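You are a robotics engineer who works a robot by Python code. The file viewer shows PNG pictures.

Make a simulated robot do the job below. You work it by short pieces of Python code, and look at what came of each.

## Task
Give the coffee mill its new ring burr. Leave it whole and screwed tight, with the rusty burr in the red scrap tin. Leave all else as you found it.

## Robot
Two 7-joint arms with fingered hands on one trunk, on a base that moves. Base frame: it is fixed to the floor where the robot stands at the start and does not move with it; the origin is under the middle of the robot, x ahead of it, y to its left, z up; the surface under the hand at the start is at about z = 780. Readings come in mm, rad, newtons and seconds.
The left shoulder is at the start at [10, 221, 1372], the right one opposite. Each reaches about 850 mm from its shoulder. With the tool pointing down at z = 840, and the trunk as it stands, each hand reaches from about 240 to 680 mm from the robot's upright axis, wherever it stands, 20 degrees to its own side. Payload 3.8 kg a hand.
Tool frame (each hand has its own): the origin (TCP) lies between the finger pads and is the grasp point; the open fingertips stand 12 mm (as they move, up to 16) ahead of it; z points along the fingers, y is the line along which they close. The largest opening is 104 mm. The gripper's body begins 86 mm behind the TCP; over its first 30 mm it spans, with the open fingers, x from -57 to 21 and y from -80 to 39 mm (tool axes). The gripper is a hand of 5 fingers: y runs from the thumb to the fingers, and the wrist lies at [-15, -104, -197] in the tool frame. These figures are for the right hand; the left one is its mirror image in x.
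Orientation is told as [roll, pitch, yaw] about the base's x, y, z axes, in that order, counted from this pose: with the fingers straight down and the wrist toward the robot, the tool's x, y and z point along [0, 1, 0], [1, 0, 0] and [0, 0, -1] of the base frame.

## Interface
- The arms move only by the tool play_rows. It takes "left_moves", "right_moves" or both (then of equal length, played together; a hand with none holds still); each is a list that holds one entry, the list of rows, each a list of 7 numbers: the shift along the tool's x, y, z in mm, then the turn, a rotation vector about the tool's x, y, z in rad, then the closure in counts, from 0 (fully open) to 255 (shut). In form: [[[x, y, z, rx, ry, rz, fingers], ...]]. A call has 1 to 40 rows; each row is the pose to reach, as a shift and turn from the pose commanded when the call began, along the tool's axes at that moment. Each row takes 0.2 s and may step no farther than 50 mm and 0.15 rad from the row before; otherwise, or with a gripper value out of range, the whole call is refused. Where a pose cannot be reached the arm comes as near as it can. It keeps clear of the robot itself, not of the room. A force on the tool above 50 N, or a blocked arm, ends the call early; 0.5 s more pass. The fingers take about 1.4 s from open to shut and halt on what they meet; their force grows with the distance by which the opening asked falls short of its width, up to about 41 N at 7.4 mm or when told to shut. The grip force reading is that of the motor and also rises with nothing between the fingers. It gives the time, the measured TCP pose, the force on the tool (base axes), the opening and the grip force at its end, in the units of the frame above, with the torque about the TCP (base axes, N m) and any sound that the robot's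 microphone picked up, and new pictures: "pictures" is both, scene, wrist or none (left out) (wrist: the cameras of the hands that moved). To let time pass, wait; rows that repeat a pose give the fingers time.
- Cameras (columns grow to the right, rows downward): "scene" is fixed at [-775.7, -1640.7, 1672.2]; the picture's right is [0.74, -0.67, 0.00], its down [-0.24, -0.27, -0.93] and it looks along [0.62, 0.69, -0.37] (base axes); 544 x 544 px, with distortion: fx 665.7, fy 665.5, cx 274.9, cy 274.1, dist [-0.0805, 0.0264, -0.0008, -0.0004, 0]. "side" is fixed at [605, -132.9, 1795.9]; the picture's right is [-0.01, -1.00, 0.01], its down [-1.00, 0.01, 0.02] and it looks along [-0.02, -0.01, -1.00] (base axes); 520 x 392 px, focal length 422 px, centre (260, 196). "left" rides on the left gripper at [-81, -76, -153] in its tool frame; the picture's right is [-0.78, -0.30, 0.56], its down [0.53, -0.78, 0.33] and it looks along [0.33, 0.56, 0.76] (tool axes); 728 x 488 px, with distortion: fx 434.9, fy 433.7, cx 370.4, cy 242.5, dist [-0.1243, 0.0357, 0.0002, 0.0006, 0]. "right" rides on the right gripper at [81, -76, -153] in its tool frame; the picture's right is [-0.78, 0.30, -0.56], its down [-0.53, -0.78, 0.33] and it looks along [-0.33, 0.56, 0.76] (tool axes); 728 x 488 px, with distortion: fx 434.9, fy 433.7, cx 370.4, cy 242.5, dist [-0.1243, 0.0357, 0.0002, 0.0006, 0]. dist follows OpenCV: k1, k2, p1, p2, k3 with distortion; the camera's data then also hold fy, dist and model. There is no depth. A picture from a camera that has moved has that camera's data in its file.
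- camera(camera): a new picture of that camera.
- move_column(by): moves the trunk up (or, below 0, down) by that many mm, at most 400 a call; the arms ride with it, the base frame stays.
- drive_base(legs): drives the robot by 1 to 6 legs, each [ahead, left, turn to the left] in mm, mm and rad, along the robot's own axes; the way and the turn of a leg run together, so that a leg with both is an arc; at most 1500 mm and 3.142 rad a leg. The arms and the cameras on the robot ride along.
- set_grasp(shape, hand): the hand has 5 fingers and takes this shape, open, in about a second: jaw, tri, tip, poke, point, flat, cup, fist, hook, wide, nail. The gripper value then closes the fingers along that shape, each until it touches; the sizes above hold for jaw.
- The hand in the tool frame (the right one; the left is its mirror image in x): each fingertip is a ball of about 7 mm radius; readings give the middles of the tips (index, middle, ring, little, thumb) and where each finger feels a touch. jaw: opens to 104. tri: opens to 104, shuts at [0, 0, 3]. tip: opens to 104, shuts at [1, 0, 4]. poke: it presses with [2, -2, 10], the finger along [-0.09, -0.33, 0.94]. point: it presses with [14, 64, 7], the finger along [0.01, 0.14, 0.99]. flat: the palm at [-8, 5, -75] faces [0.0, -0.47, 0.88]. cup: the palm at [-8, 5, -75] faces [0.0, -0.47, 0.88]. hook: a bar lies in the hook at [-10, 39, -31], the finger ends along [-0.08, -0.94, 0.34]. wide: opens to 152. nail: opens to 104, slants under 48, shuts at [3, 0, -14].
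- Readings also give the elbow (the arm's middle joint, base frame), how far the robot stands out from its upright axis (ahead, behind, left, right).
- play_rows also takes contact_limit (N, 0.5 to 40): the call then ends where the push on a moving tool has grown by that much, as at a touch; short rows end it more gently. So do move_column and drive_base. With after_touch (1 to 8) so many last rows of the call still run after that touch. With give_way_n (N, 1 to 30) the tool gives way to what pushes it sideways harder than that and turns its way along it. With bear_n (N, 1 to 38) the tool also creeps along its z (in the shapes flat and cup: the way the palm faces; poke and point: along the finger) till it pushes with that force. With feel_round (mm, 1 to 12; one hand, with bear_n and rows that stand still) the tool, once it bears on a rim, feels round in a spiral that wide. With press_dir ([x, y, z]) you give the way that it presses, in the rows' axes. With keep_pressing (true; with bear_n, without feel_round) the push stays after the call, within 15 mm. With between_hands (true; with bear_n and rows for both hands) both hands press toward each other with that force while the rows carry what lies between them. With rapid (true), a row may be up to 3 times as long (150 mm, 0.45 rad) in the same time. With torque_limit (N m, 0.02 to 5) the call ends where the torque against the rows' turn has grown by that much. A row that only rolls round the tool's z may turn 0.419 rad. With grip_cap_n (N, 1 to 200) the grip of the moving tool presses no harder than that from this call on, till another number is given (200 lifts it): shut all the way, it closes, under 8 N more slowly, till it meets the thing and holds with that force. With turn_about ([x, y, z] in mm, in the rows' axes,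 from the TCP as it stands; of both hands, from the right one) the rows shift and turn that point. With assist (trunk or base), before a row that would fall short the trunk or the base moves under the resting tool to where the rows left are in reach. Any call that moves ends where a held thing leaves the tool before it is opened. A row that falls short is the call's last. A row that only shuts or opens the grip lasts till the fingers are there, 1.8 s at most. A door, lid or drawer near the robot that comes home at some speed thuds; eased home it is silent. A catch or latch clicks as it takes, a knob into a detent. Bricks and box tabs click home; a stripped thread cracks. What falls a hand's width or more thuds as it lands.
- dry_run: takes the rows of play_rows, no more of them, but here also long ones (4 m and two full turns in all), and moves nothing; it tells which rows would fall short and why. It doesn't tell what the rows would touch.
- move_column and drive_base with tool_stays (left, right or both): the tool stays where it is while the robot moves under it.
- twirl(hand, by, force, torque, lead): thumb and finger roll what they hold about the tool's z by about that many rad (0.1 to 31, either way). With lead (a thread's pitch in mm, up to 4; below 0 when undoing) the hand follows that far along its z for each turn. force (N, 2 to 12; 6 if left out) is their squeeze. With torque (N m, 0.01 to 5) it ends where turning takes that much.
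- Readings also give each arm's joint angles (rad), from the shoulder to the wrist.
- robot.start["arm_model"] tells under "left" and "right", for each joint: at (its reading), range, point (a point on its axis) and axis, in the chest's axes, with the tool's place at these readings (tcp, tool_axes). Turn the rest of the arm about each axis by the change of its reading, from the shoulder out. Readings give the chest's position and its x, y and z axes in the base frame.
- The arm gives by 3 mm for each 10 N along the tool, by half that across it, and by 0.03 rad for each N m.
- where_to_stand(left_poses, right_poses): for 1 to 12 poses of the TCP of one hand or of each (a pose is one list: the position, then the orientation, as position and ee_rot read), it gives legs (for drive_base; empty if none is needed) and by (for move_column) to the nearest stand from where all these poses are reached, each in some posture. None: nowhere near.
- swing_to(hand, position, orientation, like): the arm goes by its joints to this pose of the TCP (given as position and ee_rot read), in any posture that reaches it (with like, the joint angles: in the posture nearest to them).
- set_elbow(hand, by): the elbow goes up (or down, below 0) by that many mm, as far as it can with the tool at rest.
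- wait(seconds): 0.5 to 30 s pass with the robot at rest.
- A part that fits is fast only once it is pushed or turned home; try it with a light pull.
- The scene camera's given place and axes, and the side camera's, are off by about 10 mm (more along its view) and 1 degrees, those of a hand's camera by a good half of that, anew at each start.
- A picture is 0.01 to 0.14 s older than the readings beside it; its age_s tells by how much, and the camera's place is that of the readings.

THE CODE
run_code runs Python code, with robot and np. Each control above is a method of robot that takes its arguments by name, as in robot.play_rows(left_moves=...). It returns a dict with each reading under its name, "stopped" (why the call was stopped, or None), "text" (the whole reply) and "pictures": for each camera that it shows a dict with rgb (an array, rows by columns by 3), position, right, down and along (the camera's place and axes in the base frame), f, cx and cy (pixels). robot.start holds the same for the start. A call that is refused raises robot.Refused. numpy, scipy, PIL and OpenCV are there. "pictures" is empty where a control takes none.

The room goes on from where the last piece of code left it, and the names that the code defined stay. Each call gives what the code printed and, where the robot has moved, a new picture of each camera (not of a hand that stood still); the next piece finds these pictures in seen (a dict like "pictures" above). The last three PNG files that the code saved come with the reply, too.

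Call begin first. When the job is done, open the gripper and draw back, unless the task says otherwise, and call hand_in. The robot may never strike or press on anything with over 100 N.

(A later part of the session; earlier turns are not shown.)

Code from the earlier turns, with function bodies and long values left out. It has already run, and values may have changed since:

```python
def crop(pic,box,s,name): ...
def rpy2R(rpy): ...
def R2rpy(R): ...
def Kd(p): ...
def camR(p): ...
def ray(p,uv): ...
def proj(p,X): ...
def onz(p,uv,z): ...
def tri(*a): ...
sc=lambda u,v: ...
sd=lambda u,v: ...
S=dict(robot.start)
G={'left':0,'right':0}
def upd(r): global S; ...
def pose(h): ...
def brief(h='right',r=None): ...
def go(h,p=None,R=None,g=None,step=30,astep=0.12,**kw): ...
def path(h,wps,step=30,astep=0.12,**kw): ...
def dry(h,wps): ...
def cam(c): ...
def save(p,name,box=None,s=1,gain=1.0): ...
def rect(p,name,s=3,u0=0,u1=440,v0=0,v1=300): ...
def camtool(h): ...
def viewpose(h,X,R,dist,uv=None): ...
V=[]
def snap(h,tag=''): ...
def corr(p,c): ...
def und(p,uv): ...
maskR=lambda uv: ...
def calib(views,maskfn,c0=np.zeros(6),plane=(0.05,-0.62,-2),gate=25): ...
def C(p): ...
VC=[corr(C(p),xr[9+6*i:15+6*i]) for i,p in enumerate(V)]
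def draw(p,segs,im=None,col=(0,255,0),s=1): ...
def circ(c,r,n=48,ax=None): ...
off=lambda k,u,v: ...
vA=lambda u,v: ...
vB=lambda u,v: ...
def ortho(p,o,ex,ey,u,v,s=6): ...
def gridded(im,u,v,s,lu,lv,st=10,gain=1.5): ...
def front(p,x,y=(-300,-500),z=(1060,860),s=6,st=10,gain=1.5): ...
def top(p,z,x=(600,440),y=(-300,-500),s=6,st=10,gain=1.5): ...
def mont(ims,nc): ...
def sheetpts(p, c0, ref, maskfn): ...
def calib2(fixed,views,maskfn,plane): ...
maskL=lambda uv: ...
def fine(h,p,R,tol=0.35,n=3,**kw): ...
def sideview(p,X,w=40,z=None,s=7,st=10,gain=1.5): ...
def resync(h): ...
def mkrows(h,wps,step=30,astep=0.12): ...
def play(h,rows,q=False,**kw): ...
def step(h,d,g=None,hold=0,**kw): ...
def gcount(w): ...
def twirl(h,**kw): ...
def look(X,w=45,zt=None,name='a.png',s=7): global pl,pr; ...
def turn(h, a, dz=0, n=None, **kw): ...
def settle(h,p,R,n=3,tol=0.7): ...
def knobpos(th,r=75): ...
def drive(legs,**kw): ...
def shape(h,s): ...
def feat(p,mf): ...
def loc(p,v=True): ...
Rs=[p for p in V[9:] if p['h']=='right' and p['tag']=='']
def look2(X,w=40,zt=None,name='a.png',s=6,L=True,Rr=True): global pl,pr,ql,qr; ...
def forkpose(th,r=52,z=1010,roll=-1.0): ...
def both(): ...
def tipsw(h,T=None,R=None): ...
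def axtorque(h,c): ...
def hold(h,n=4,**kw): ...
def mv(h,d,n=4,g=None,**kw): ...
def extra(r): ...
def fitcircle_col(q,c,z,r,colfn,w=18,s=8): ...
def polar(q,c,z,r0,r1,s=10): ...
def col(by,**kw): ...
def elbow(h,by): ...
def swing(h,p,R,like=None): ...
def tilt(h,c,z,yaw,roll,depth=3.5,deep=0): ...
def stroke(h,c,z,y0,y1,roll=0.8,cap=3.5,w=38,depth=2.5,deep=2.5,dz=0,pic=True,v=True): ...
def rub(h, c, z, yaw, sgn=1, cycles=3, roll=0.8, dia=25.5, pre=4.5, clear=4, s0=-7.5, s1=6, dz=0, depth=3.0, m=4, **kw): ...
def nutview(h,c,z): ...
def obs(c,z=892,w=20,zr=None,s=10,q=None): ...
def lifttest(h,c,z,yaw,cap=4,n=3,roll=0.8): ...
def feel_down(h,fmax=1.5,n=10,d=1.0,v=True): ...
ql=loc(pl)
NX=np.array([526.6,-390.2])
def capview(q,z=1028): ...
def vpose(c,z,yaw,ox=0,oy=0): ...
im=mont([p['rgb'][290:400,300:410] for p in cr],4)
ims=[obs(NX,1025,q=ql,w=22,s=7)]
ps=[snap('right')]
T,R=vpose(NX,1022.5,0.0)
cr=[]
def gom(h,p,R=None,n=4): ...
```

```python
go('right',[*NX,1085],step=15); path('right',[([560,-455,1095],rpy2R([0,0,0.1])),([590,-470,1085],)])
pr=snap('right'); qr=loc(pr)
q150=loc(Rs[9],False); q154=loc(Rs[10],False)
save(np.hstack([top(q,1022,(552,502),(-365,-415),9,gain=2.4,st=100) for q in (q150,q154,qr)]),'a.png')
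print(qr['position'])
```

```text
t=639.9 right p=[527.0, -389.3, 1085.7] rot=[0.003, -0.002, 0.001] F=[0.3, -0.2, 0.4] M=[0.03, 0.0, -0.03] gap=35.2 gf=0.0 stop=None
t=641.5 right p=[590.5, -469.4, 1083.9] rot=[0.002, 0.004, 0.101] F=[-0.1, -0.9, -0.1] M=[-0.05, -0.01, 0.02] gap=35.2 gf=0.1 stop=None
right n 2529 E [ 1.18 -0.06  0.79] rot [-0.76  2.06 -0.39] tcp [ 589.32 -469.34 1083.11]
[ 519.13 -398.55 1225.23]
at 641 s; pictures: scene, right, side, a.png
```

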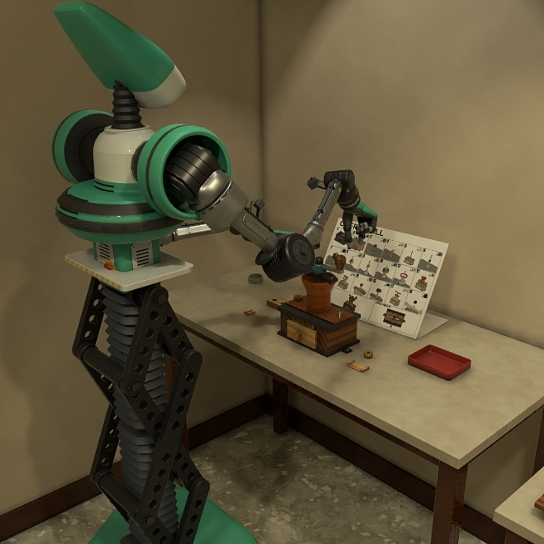

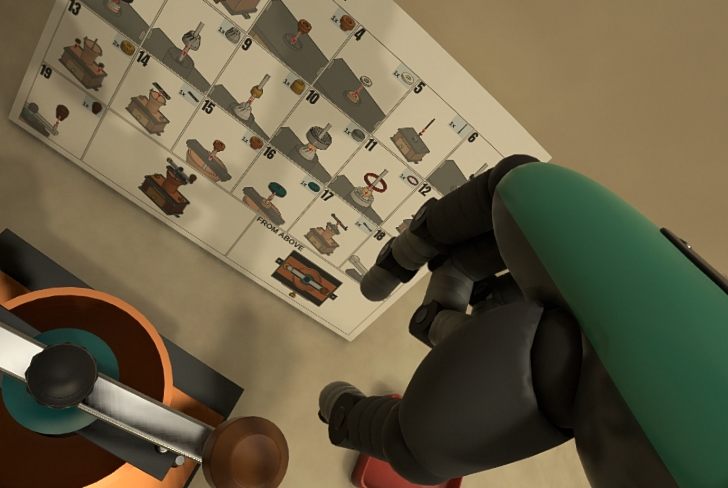

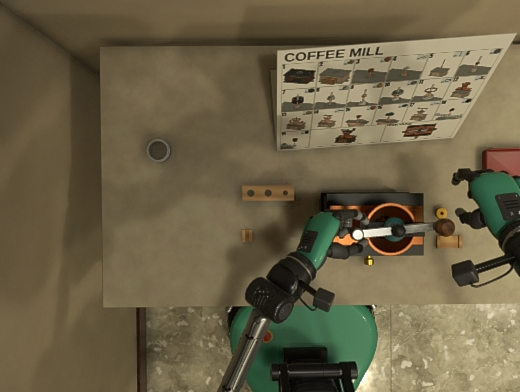

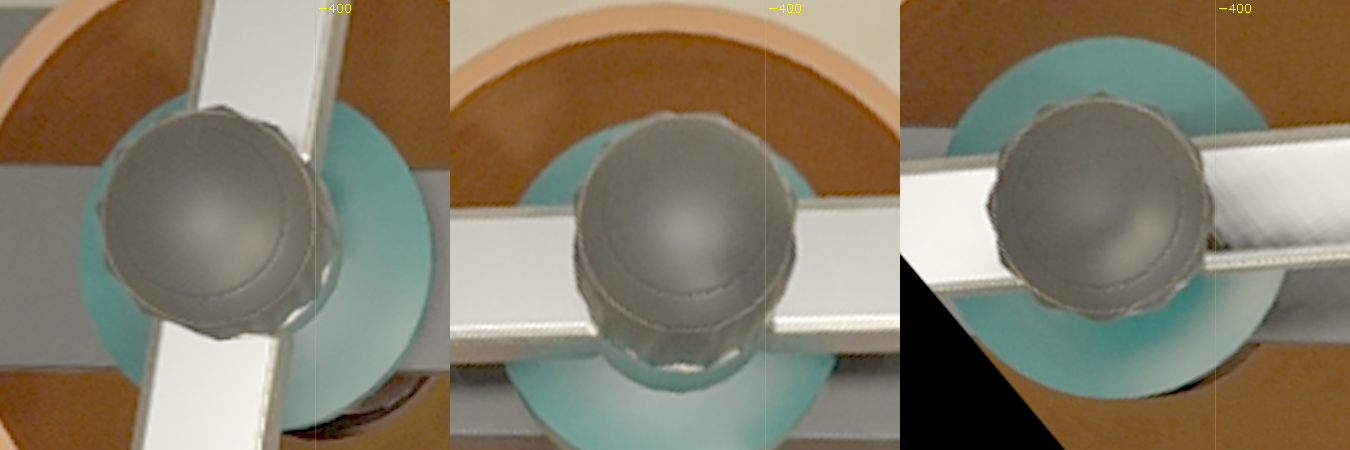

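```python
RB=rpy2R([0,-0.95,-0.4])
path('right',[([450,-520,1100],rpy2R([0,-0.4,-0.2])),([420,-470,1010],RB)])
pr=snap('right'); qr=loc(pr)
save(np.hstack([sideview(q,[527.5,-389.5,1010],35,s=10,st=5,gain=1.8) for q in (VC[2],qr)]),'a.png')
```

```text
t=644.0 right p=[420.0, -470.3, 1010.7] rot=[-0.01, -0.953, -0.392] F=[-0.5, -0.4, -0.6] M=[-0.01, 0.01, -0.01] gap=35.2 gf=0.1 stop=None
right n 646 E [ 1.11 -0.73  0.02] rot [-0.65 -1.22 -0.34] tcp [ 418.89 -469.57 1010.68]
at 644 s; pictures: scene, right, side, a.png
```

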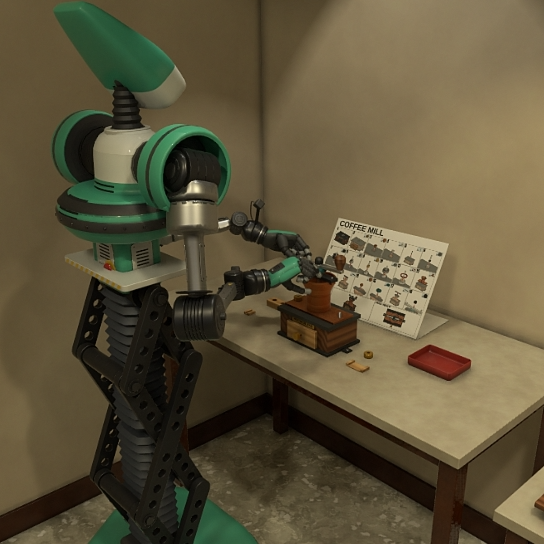

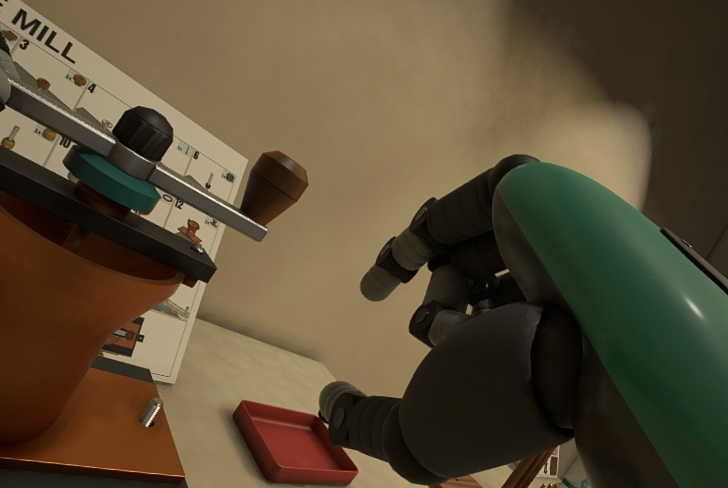

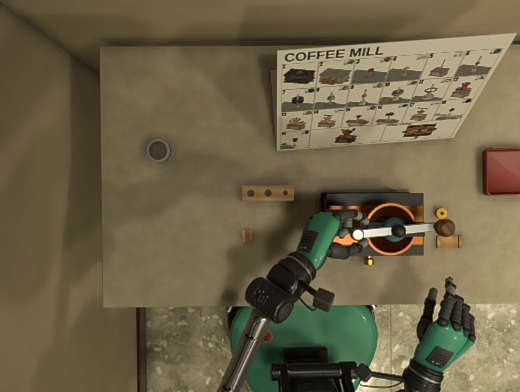

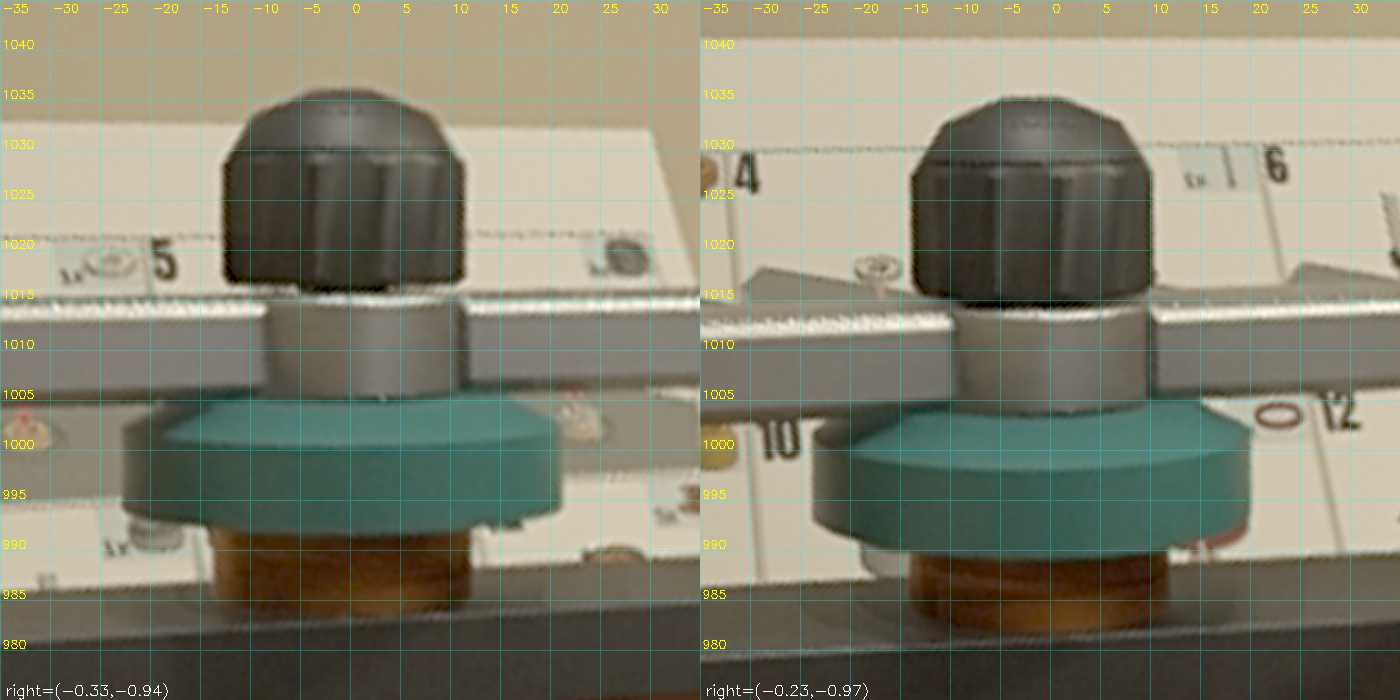

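```python
path('right',[([450,-520,1100],rpy2R([0,-0.4,-0.2])),([520,-430,1110],rpy2R([0,0,0.2]))])
shape('right','tri'); go('right',g=gcount(36))
step('left',[0,0,0],g=gcount(18),hold=1)
pl=snap('left'); ql=loc(pl)
NX=np.array([527.,-389.])
path('right',[vpose(NX,1090,0.2),vpose(NX,1045,-0.1)]); go('right',*vpose(NX,1023,-0.1),step=5,contact_limit=3)
step('right',[0,0,0.5],g=255,hold=2,grip_cap_n=5)
cr=[snap('right')]
for y in [0,0.1,0.2,0.3,0.4,0.5,0.6]:
    r=play('right',mkrows('right',[vpose(NX,1023.5,y)])*3,q=True); cr.append(snap('right'))
    print(y,S['right_position'],'tz %.3f'%axtorque('right',NX),S['right_mean force'],S['right_finger_gap'],r.get('right_touch'),'L',S['left_mean force'])
    if S['right_finger_gap']<7 or np.linalg.norm(S['right_mean force'])>6: break
im=mont([p['rgb'][280:400,295:415] for p in cr],4); save(im,'a.png',s=3,gain=2.2)
```

```text
t=646.5 right p=[519.5, -432.2, 1110.8] rot=[-0.002, 0.004, 0.198] F=[0.2, -0.5, 0.1] M=[-0.03, -0.02, -0.01] gap=35.2 gf=0.1 stop=None
t=649.6 right p=[519.8, -431.9, 1110.6] rot=[-0.002, 0.002, 0.196] F=[0.2, 0.2, 0.6] M=[0.01, 0.01, -0.01] gap=36.2 gf=0.0 stop=None
t=650.7 left p=[528.1, -327.9, 1011.7] rot=[-1.0, 0.003, -0.037] F=[-0.1, 0.8, 0.6] M=[-0.01, 0.04, 0.01] gap=15.1 gf=4.7 stop=None
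left n 2929 E [-0.06 -0.99  0.45] rot [-0.92  0.99 -2.38] tcp [ 528.16 -326.91 1011.25]
t=652.2 right p=[527.6, -388.1, 1047.1] rot=[0.0, -0.004, -0.104] F=[-0.1, -0.5, 0.7] M=[0.0, 0.01, 0.01] gap=37.3 gf=0.0 stop=None
t=653.7 right p=[527.8, -388.5, 1026.2] rot=[-0.003, -0.003, -0.102] F=[0.5, 0.2, -0.5] M=[-0.02, 0.0, 0.01] gap=37.3 gf=0.0 stop=None
t=655.4 right p=[526.0, -387.3, 1028.7] rot=[-0.001, -0.005, -0.1] F=[-2.0, 3.2, 4.0] M=[0.02, -0.04, 0.02] gap=6.1 gf=4.9 stop=None
  >> stopped in row 3 (left hand): the held thing left the tool; the commanded pose is now the measured one
0 [526.4, -382.9, 1033.5] tz -0.039 [-0.2, 8.7, 7.43] 6.9 [None, [-9.1, 12.9, 3.8], None, None, [-1.5, -8.1, 8.4]] L [0.69, -1.58, -0.48]
at 657 s; pictures: scene, right, left, side, a.png
```

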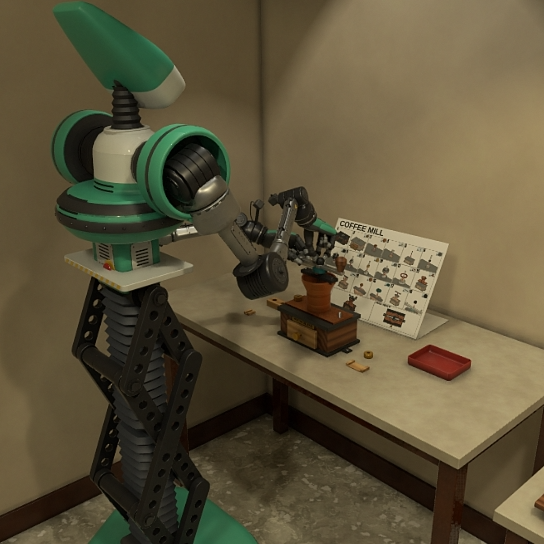

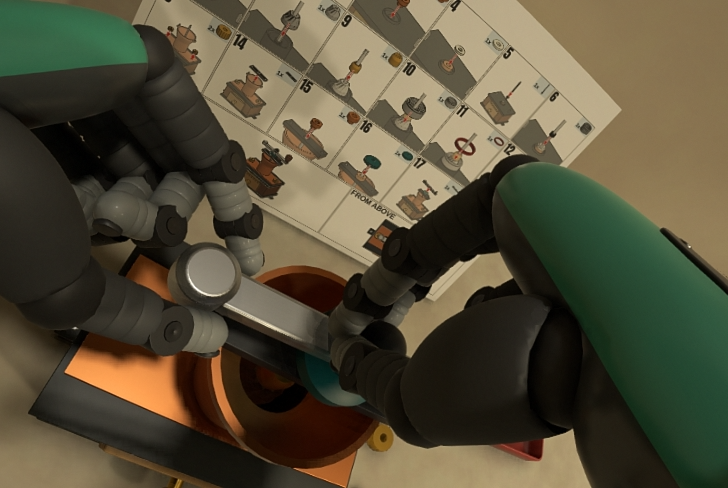

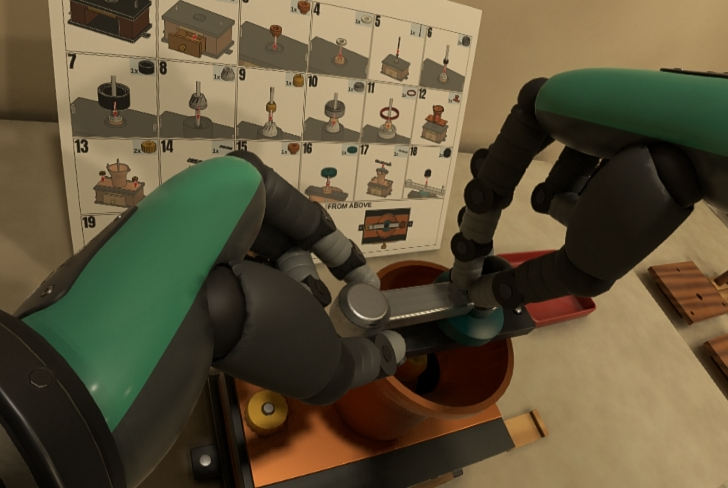

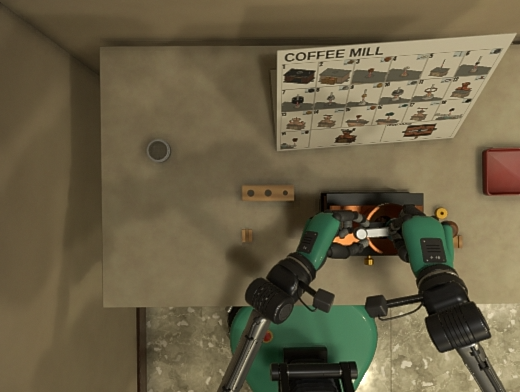

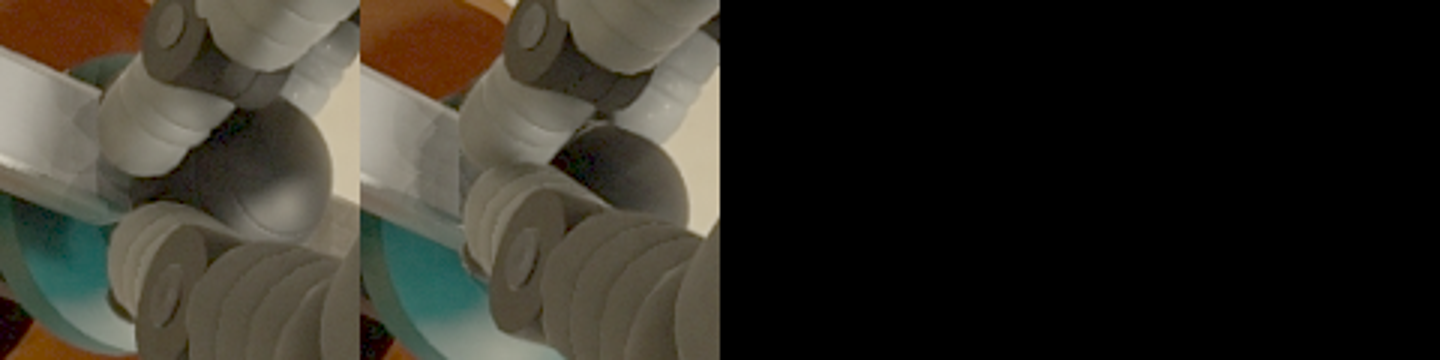

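```python
play('right',[[0,0,0,0,0,0,gcount(40)]]*2)
play('right',[[0,0,-10,0,0,0,G['right']],[0,0,-30,0,0,0,G['right']],[0,0,-60,0,0,0,G['right']]]); resync('right')
step('left',[0,0,0],g=gcount(22),hold=1)
shape('right','tip'); go('right',g=gcount(34))
path('right',[vpose(NX,1045,0)]); look2([*NX,1028]);
```

```text
t=662.2 right p=[527.9, -384.2, 1031.6] rot=[0.005, -0.01, -0.036] F=[0.3, -0.5, -0.2] M=[0.02, -0.03, -0.02] gap=39.8 gf=0.0 stop=None
t=663.2 right p=[525.8, -384.9, 1088.6] rot=[0.005, -0.012, -0.036] F=[0.2, -0.6, -0.8] M=[0.02, 0.03, 0.02] gap=39.8 gf=0.0 stop=None
t=664.2 left p=[526.3, -329.0, 1010.7] rot=[-1.0, 0.003, -0.036] F=[-0.5, 0.1, -0.7] M=[-0.01, 0.01, 0.02] gap=18.6 gf=0.1 stop=None
t=667.1 right p=[526.1, -385.3, 1088.6] rot=[0.005, -0.01, -0.036] F=[0.2, 0.3, 0.6] M=[0.03, 0.02, -0.02] gap=34.9 gf=0.0 stop=None
t=667.9 right p=[526.7, -391.0, 1049.5] rot=[-0.003, 0.003, 0.0] F=[1.1, -0.1, 1.1] M=[0.0, 0.01, 0.05] gap=36.6 gf=0.1 stop=None
left n 2889 E [ 1.33 -0.97 -0.44] rot [-2.16  2.29 -1.87] tcp [ 524.97 -328.23 1011.14]
right n 2651 E [ 0.69 -0.07  0.08] rot [ 0.89  0.61 -0.36] tcp [ 526.01 -390.93 1049.42]
at 668 s; pictures: scene, right, side, a.png
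```

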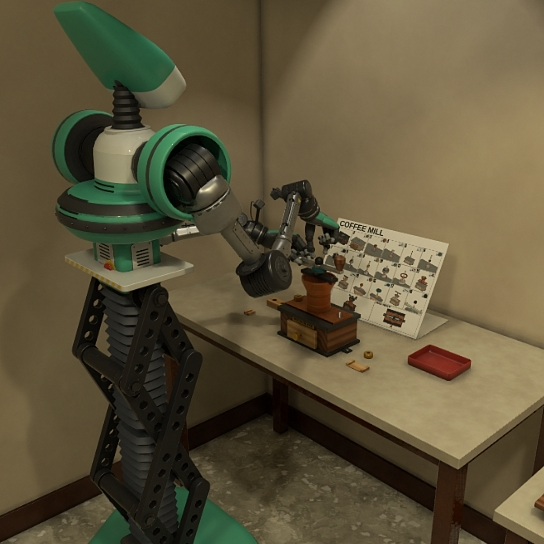

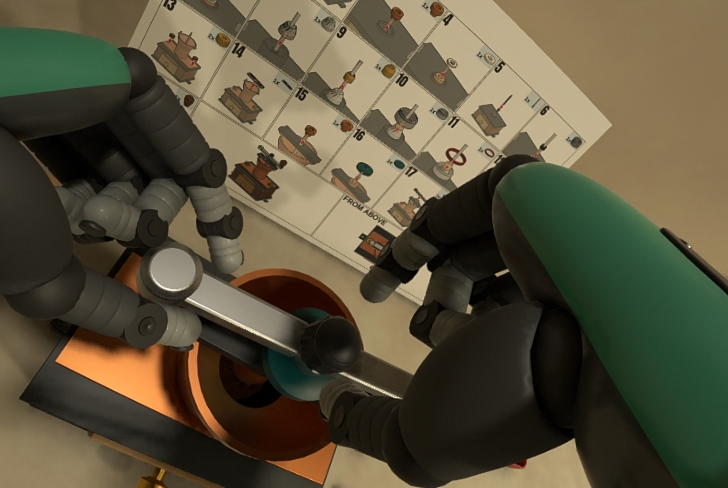

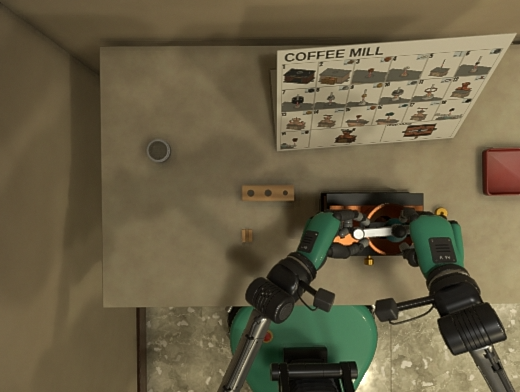

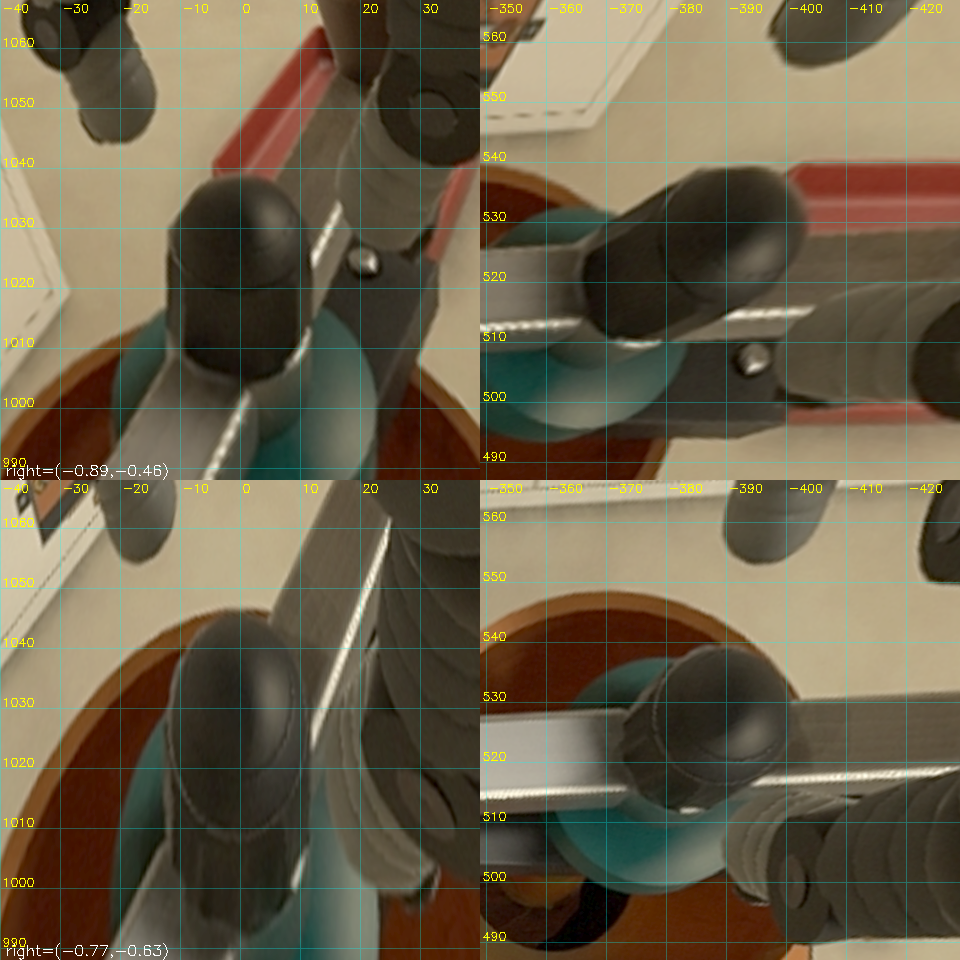

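```python
NX=np.array([527.3,-389.])
go('right',*vpose(NX,1035,0),step=5); go('right',*vpose(NX,1028,0),step=5); go('right',*vpose(NX,1020.5,0),step=4); go('right',*vpose(NX,1020.5,0))
cr=[snap('right')]
r=step('right',[0,0,0],g=255,hold=2,grip_cap_n=3); cr.append(snap('right'))
for d in [0,0,1.5,1.5,1.5,-3,-2]:
    r=mv('right',[0,0,d]); print('     ',r.get('right_touch'),S['right_fingertips'][0],S['right_fingertips'][4],'L',S['left_mean force']); cr.append(snap('right'))
    if S['right_finger_gap']<9: break
im=mont([p['rgb'][280:400,295:415] for p in cr],5); save(im,'a.png',s=2.5,gain=2.2)
```

```text
t=668.8 right p=[527.8, -389.9, 1038.8] rot=[-0.003, 0.003, 0.0] F=[0.0, 0.4, 0.5] M=[0.0, -0.01, -0.01] gap=36.6 gf=0.1 stop=None
t=669.7 right p=[527.3, -389.2, 1032.0] rot=[-0.003, 0.002, 0.0] F=[0.4, 0.0, -1.0] M=[0.03, 0.0, -0.01] gap=36.6 gf=0.0 stop=None
t=670.6 right p=[527.5, -388.1, 1024.3] rot=[-0.003, 0.002, 0.0] F=[0.6, 0.0, -0.6] M=[-0.03, -0.01, 0.04] gap=36.6 gf=0.1 stop=None
t=670.8 right p=[527.4, -387.9, 1024.2] rot=[-0.003, 0.002, 0.0] F=[0.2, -0.5, -0.2] M=[0.02, 0.0, -0.01] gap=36.6 gf=0.1 stop=None
t=672.7 right p=[528.5, -389.1, 1025.6] rot=[-0.003, 0.002, 0.0] F=[1.0, -0.9, 1.8] M=[0.01, -0.01, 0.0] gap=17.3 gf=3.1 stop=None
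  d [0 0 0] p [528.6, -389.2, 1025.5] Fm [0.28, 0.46, 2.0] M [0.01, 0.01, -0.02] gap 17.4 2.6 
      [[0.1, 11.8, 3.9], None, None, None, [-0.1, -12.8, 0.7]] [-0.4, 14.3, 4.0] [-0.5, -16.1, 1.9] L [-0.06, -0.22, -0.06]
  d [0 0 0] p [528.6, -389.2, 1025.5] Fm [0.04, 0.53, 1.89] M [-0.01, -0.02, -0.01] gap 17.4 2.7 
      [[-0.8, 10.7, 4.5], None, None, None, [-0.1, -12.9, 1.9]] [-0.4, 14.3, 4.0] [-0.5, -16.1, 1.9] L [-0.21, 0.13, -0.04]
  d [0.  0.  1.5] p [528.7, -389.1, 1026.1] Fm [0.33, 0.23, 0.1] M [0.0, 0.0, 0.0] gap 17.0 2.9 
      [[0.0, 11.4, 2.8], None, None, None, [0.0, -12.6, 1.9]] [-0.4, 14.3, 4.0] [-0.5, -16.1, 1.9] L [-0.11, -0.34, -0.04]
  d [0.  0.  1.5] p [528.2, -389.3, 1026.2] Fm [0.03, 0.16, -1.79] M [0.02, -0.02, -0.01] gap 16.9 2.6 
      [[-0.6, 11.4, 3.3], None, None, None, [0.0, -13.8, 2.0]] [-0.4, 14.3, 4.0] [-0.2, -15.5, 2.8] L [-0.32, -0.24, 0.29]
  d [0.  0.  1.5] p [528.0, -388.3, 1030.1] Fm [0.26, -0.52, 2.31] M [0.03, 0.01, 0.0] gap 17.0 3.6 
      [[0.4, 11.8, 3.5], None, None, None, [0.4, -12.2, 2.4]] [-0.4, 14.3, 4.0] [-0.4, -15.4, 1.0] L [-0.07, -0.07, -0.05]
  d [ 0  0 -3] p [527.2, -388.5, 1026.1] Fm [0.73, -0.36, 3.62] M [-0.01, -0.02, -0.02] gap 17.5 3.1 
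      [[-0.3, 11.2, 4.1], None, None, None, [-0.7, -12.2, 2.2]] [0.7, 12.7, 4.0] [-0.4, -15.4, 1.0] L [-0.34, -0.03, 0.11]
  d [ 0  0 -2] p [527.5, -390.2, 1025.5] Fm [-0.03, -0.2, 3.4] M [-0.02, 0.01, -0.03] gap 17.8 2.8 
      [[0.5, 10.7, 4.2], None, None, None, [-0.3, -12.6, 1.9]] [0.7, 12.7, 4.0] [-0.4, -15.4, 1.0] L [-0.19, -0.25, 0.08]
at 679 s; pictures: scene, right, side, a.png
```

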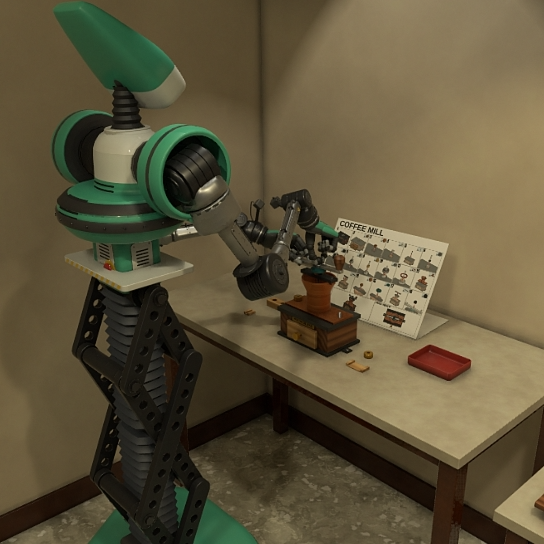

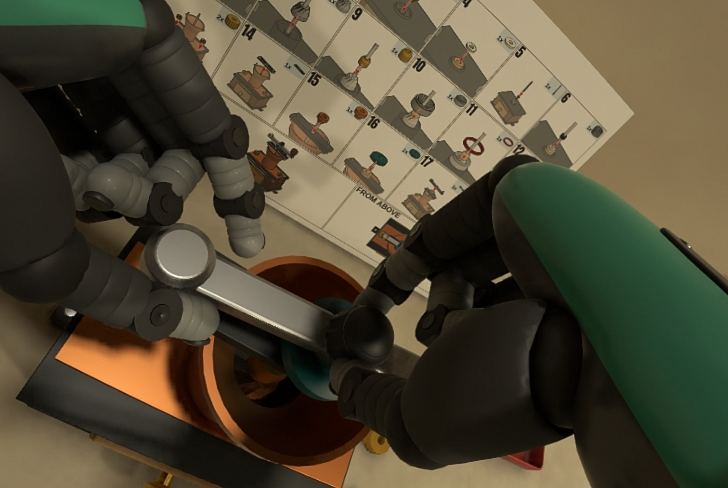

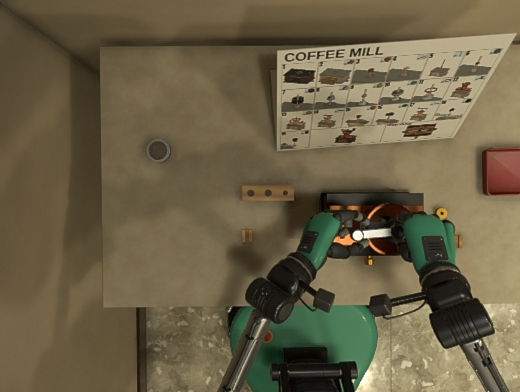

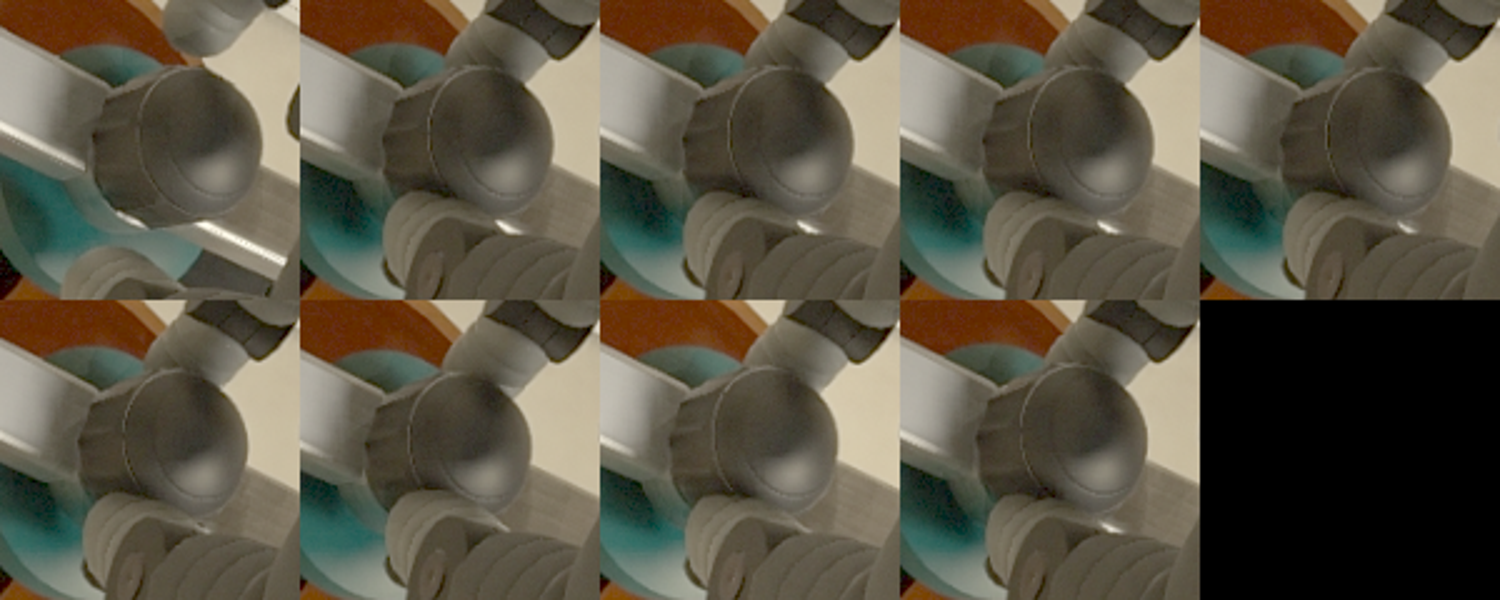

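```python
r=step('right',[0,0,1],g=255,hold=2,grip_cap_n=5); cr=[snap('right')]
for y in [0.08,0.16,0.24,0.32,0.4,0.48,0.56]:
    r=play('right',mkrows('right',[vpose(NX,1021,y)])*3,q=True); cr.append(snap('right'))
    print(y,S['right_position'],'tz %.3f'%axtorque('right',NX),S['right_mean force'],S['right_finger_gap'],r.get('right_touch'),'L',S['left_mean force'])
    if S['right_finger_gap']<9 or np.linalg.norm(S['right_mean force'])>6: break
im=mont([p['rgb'][280:400,295:415] for p in cr],4); save(im,'a.png',s=3,gain=2.2)
```

```text
t=679.9 right p=[527.5, -390.3, 1025.9] rot=[0.0, 0.001, 0.001] F=[-0.3, 0.2, 2.3] M=[0.0, 0.02, 0.01] gap=16.0 gf=4.5 stop=None
0.08 [527.3, -390.0, 1027.9] tz 0.021 [0.45, -1.14, 5.25] 18.2 [[1.2, 11.6, 4.0], None, None, None, [-0.2, -11.8, 1.7]] L [-0.41, 0.5, -0.03]
0.16 [526.9, -389.6, 1025.8] tz 0.001 [0.75, -1.67, 4.51] 15.6 None L [-0.92, 0.52, 0.09]
0.24 [526.9, -391.6, 1025.0] tz 0.005 [1.4, -4.49, 4.97] 14.8 [[0.7, 11.3, 3.9], None, None, None, [0.2, -11.1, 1.7]] L [-1.29, 0.28, 0.36]
at 684 s; pictures: scene, right, side, a.png
```

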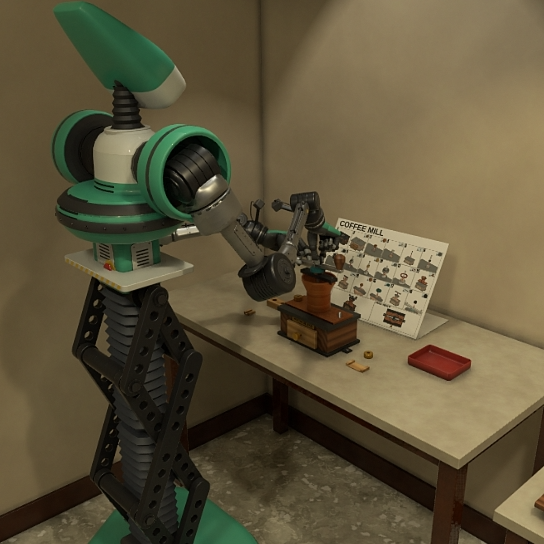

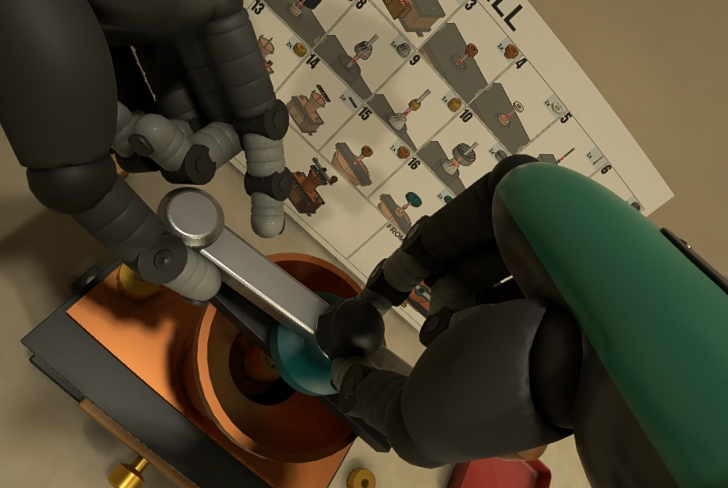

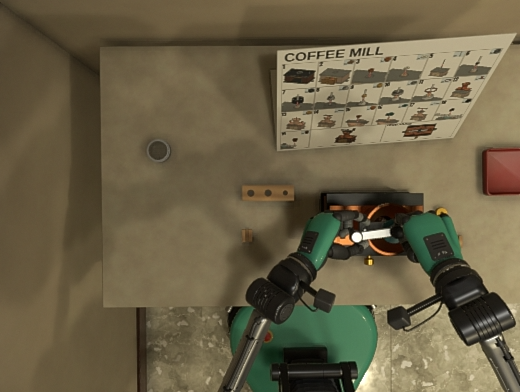

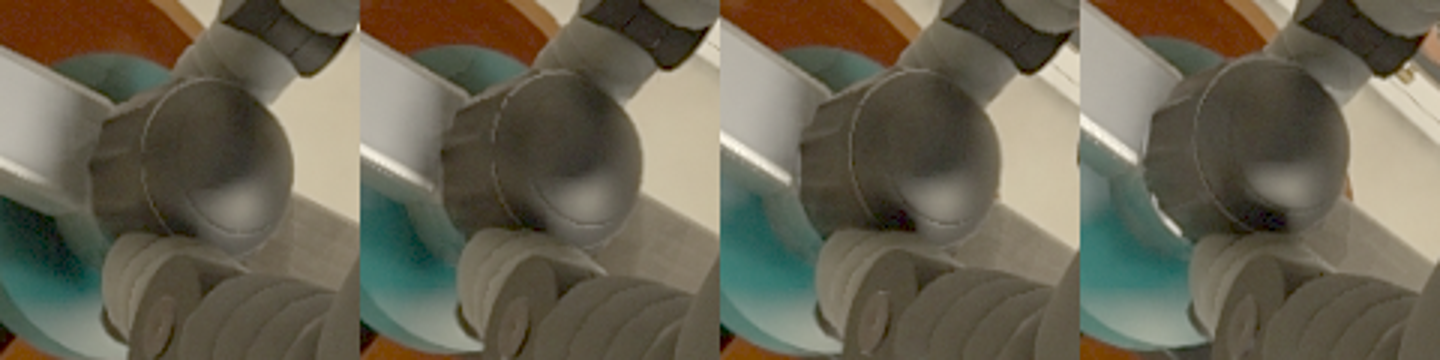

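```python
play('right',[[0,0,0,0,0,0,gcount(36)]]*2)
play('right',[[0,0,-10,0,0,0,G['right']],[0,0,-30,0,0,0,G['right']],[0,0,-70,0,0,0,G['right']]]); resync('right')
Ls=[p for p in V if p['h']=='left' and abs(p['tp'][0]-428)<4]
save(sideview(C(Ls[1]),[520,-520,900],80,s=6),'a.png')
```

```text
t=689.6 right p=[528.7, -389.6, 1026.5] rot=[-0.003, -0.006, 0.236] F=[-0.4, 0.3, 0.3] M=[-0.03, -0.01, 0.01] gap=38.0 gf=0.1 stop=None
t=690.6 right p=[526.7, -388.8, 1093.7] rot=[0.004, -0.002, 0.246] F=[0.4, 0.6, 0.8] M=[-0.04, 0.01, 0.03] gap=38.0 gf=0.1 stop=None
at 691 s; pictures: scene, right, side, a.png
```

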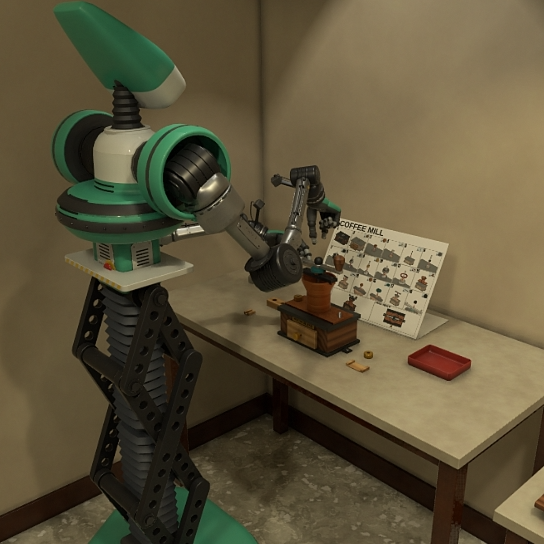

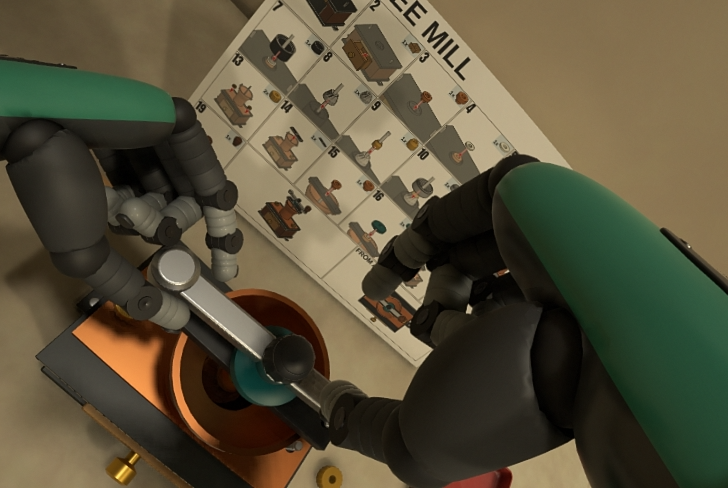

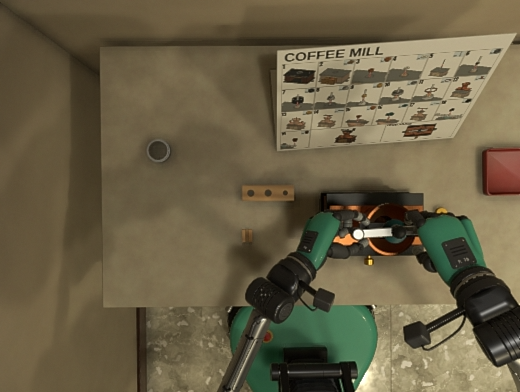

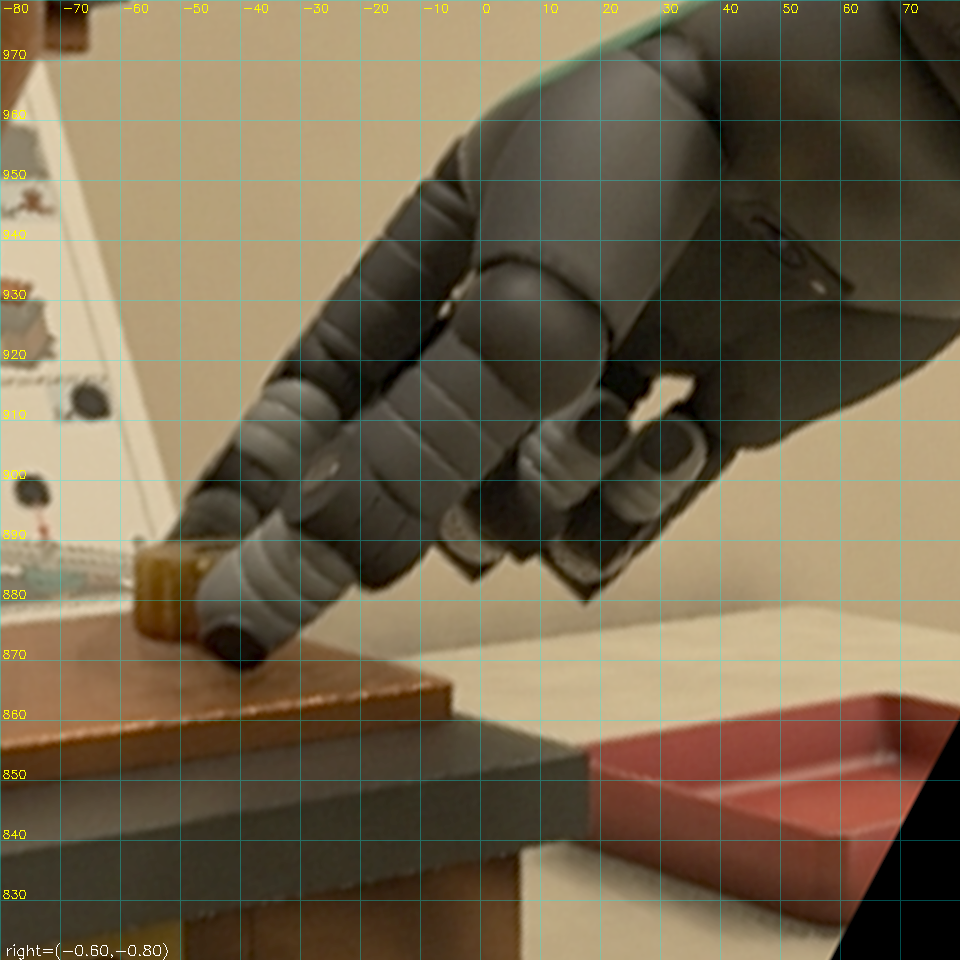

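```python
def vpose(c,z,yaw,ox=0,oy=0,pitch=0):
    R=rpy2R([0,pitch,yaw]); return np.array([c[0],c[1],z])-3.0*R[:,2]+ox*R[:,0]+oy*R[:,1],R
path('right',[vpose(NX,1060,-0.1,pitch=-0.04),vpose(NX,1040,-0.1,pitch=-0.04)],step=10)
look2([*NX,1028],name='b.png')
go('right',*vpose(NX,1028,-0.1,pitch=-0.04),step=5,q=True); go('right',*vpose(NX,1019,-0.1,pitch=-0.04),step=4,contact_limit=3)
def rep(h='right',c=None):
    r=LASTR; print(S[h+'_position'],'yaw',S[h+'_ee_rot'][2],'tz %.3f'%axtorque(h,NX if c is None else c),r.get(h+'_mean force'),'gap',S[h+'_finger_gap'],S[h+'_grip_force'],r.get(h+'_touch'),'L',r.get('left_mean force'),r['stopped'] or '')
zo=0; cr=[]
for cap in (3,5,7):
    LASTR=r=step('right',[0,0,0],g=255,hold=3,grip_cap_n=cap,q=True); rep(); cr.append(snap('right'))
    dz=float(np.clip(r['right_mean force'][2]*0.6,-1.5,1.5)) if 'right_mean force' in r else 0
    zo+=dz; LASTR=step('right',[0,0,dz],hold=3,q=True); rep()
cr.append(snap('right')); print(zo)
im=mont([p['rgb'][280:400,295:415] for p in cr],4); save(im,'a.png',s=3,gain=2.2)
```

```text
t=692.4 right p=[527.7, -389.2, 1043.4] rot=[-0.002, -0.037, -0.104] F=[0.3, -0.1, -0.7] M=[0.0, -0.02, -0.01] gap=38.0 gf=0.0 stop=None
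left n 2874 E [ 0.13 -1.37 -0.83] rot [-0.74  0.52 -0.34] tcp [ 526.77 -327.53 1011.93]
right n 2815 E [-0.93  0.2  -0.48] rot [-1.23  0.64 -0.41] tcp [ 528.63 -389.4  1043.88]
t=694.5 right p=[527.0, -388.8, 1021.2] rot=[-0.003, -0.039, -0.102] F=[-0.4, -0.1, -0.5] M=[0.0, 0.0, -0.01] gap=38.0 gf=0.1 stop=None
[526.4, -390.5, 1027.3] yaw -0.102 tz 0.001 [0.06, -0.19, 3.01] gap 9.3 3.1 [[0.1, 11.1, 5.5], None, None, None, [-0.3, -13.1, 3.0]] L [-0.17, 0.05, -0.06] 
[526.2, -390.1, 1027.4] yaw -0.102 tz -0.018 [-0.46, -1.91, 7.49] gap 7.7 2.8 [[0.4, 10.9, 5.1], None, None, None, [0.1, -12.8, 3.4]] L [-0.25, 0.56, -0.56] 
[527.6, -388.7, 1028.1] yaw -0.103 tz -0.031 [0.23, -1.68, 7.88] gap 6.8 5.6 None L [-0.19, 0.52, 0.09] 
[529.1, -389.0, 1027.5] yaw -0.103 tz -0.001 [0.71, -0.14, 6.72] gap 5.3 4.9 [[0.3, 8.7, 5.1], None, None, None, [-0.5, -14.6, 2.5]] L [-0.48, 0.51, -0.17] 
[528.9, -389.1, 1027.4] yaw -0.104 tz -0.012 [1.29, -0.7, 6.18] gap 6.9 7.5 None L [-0.38, 0.53, -0.24] 
[528.8, -389.1, 1027.4] yaw -0.103 tz -0.011 [0.58, 0.02, 3.81] gap 6.2 6.6 None L [-0.74, 0.14, -0.17] 
4.5
at 703 s; pictures: scene, right, side, b.png, a.png
```

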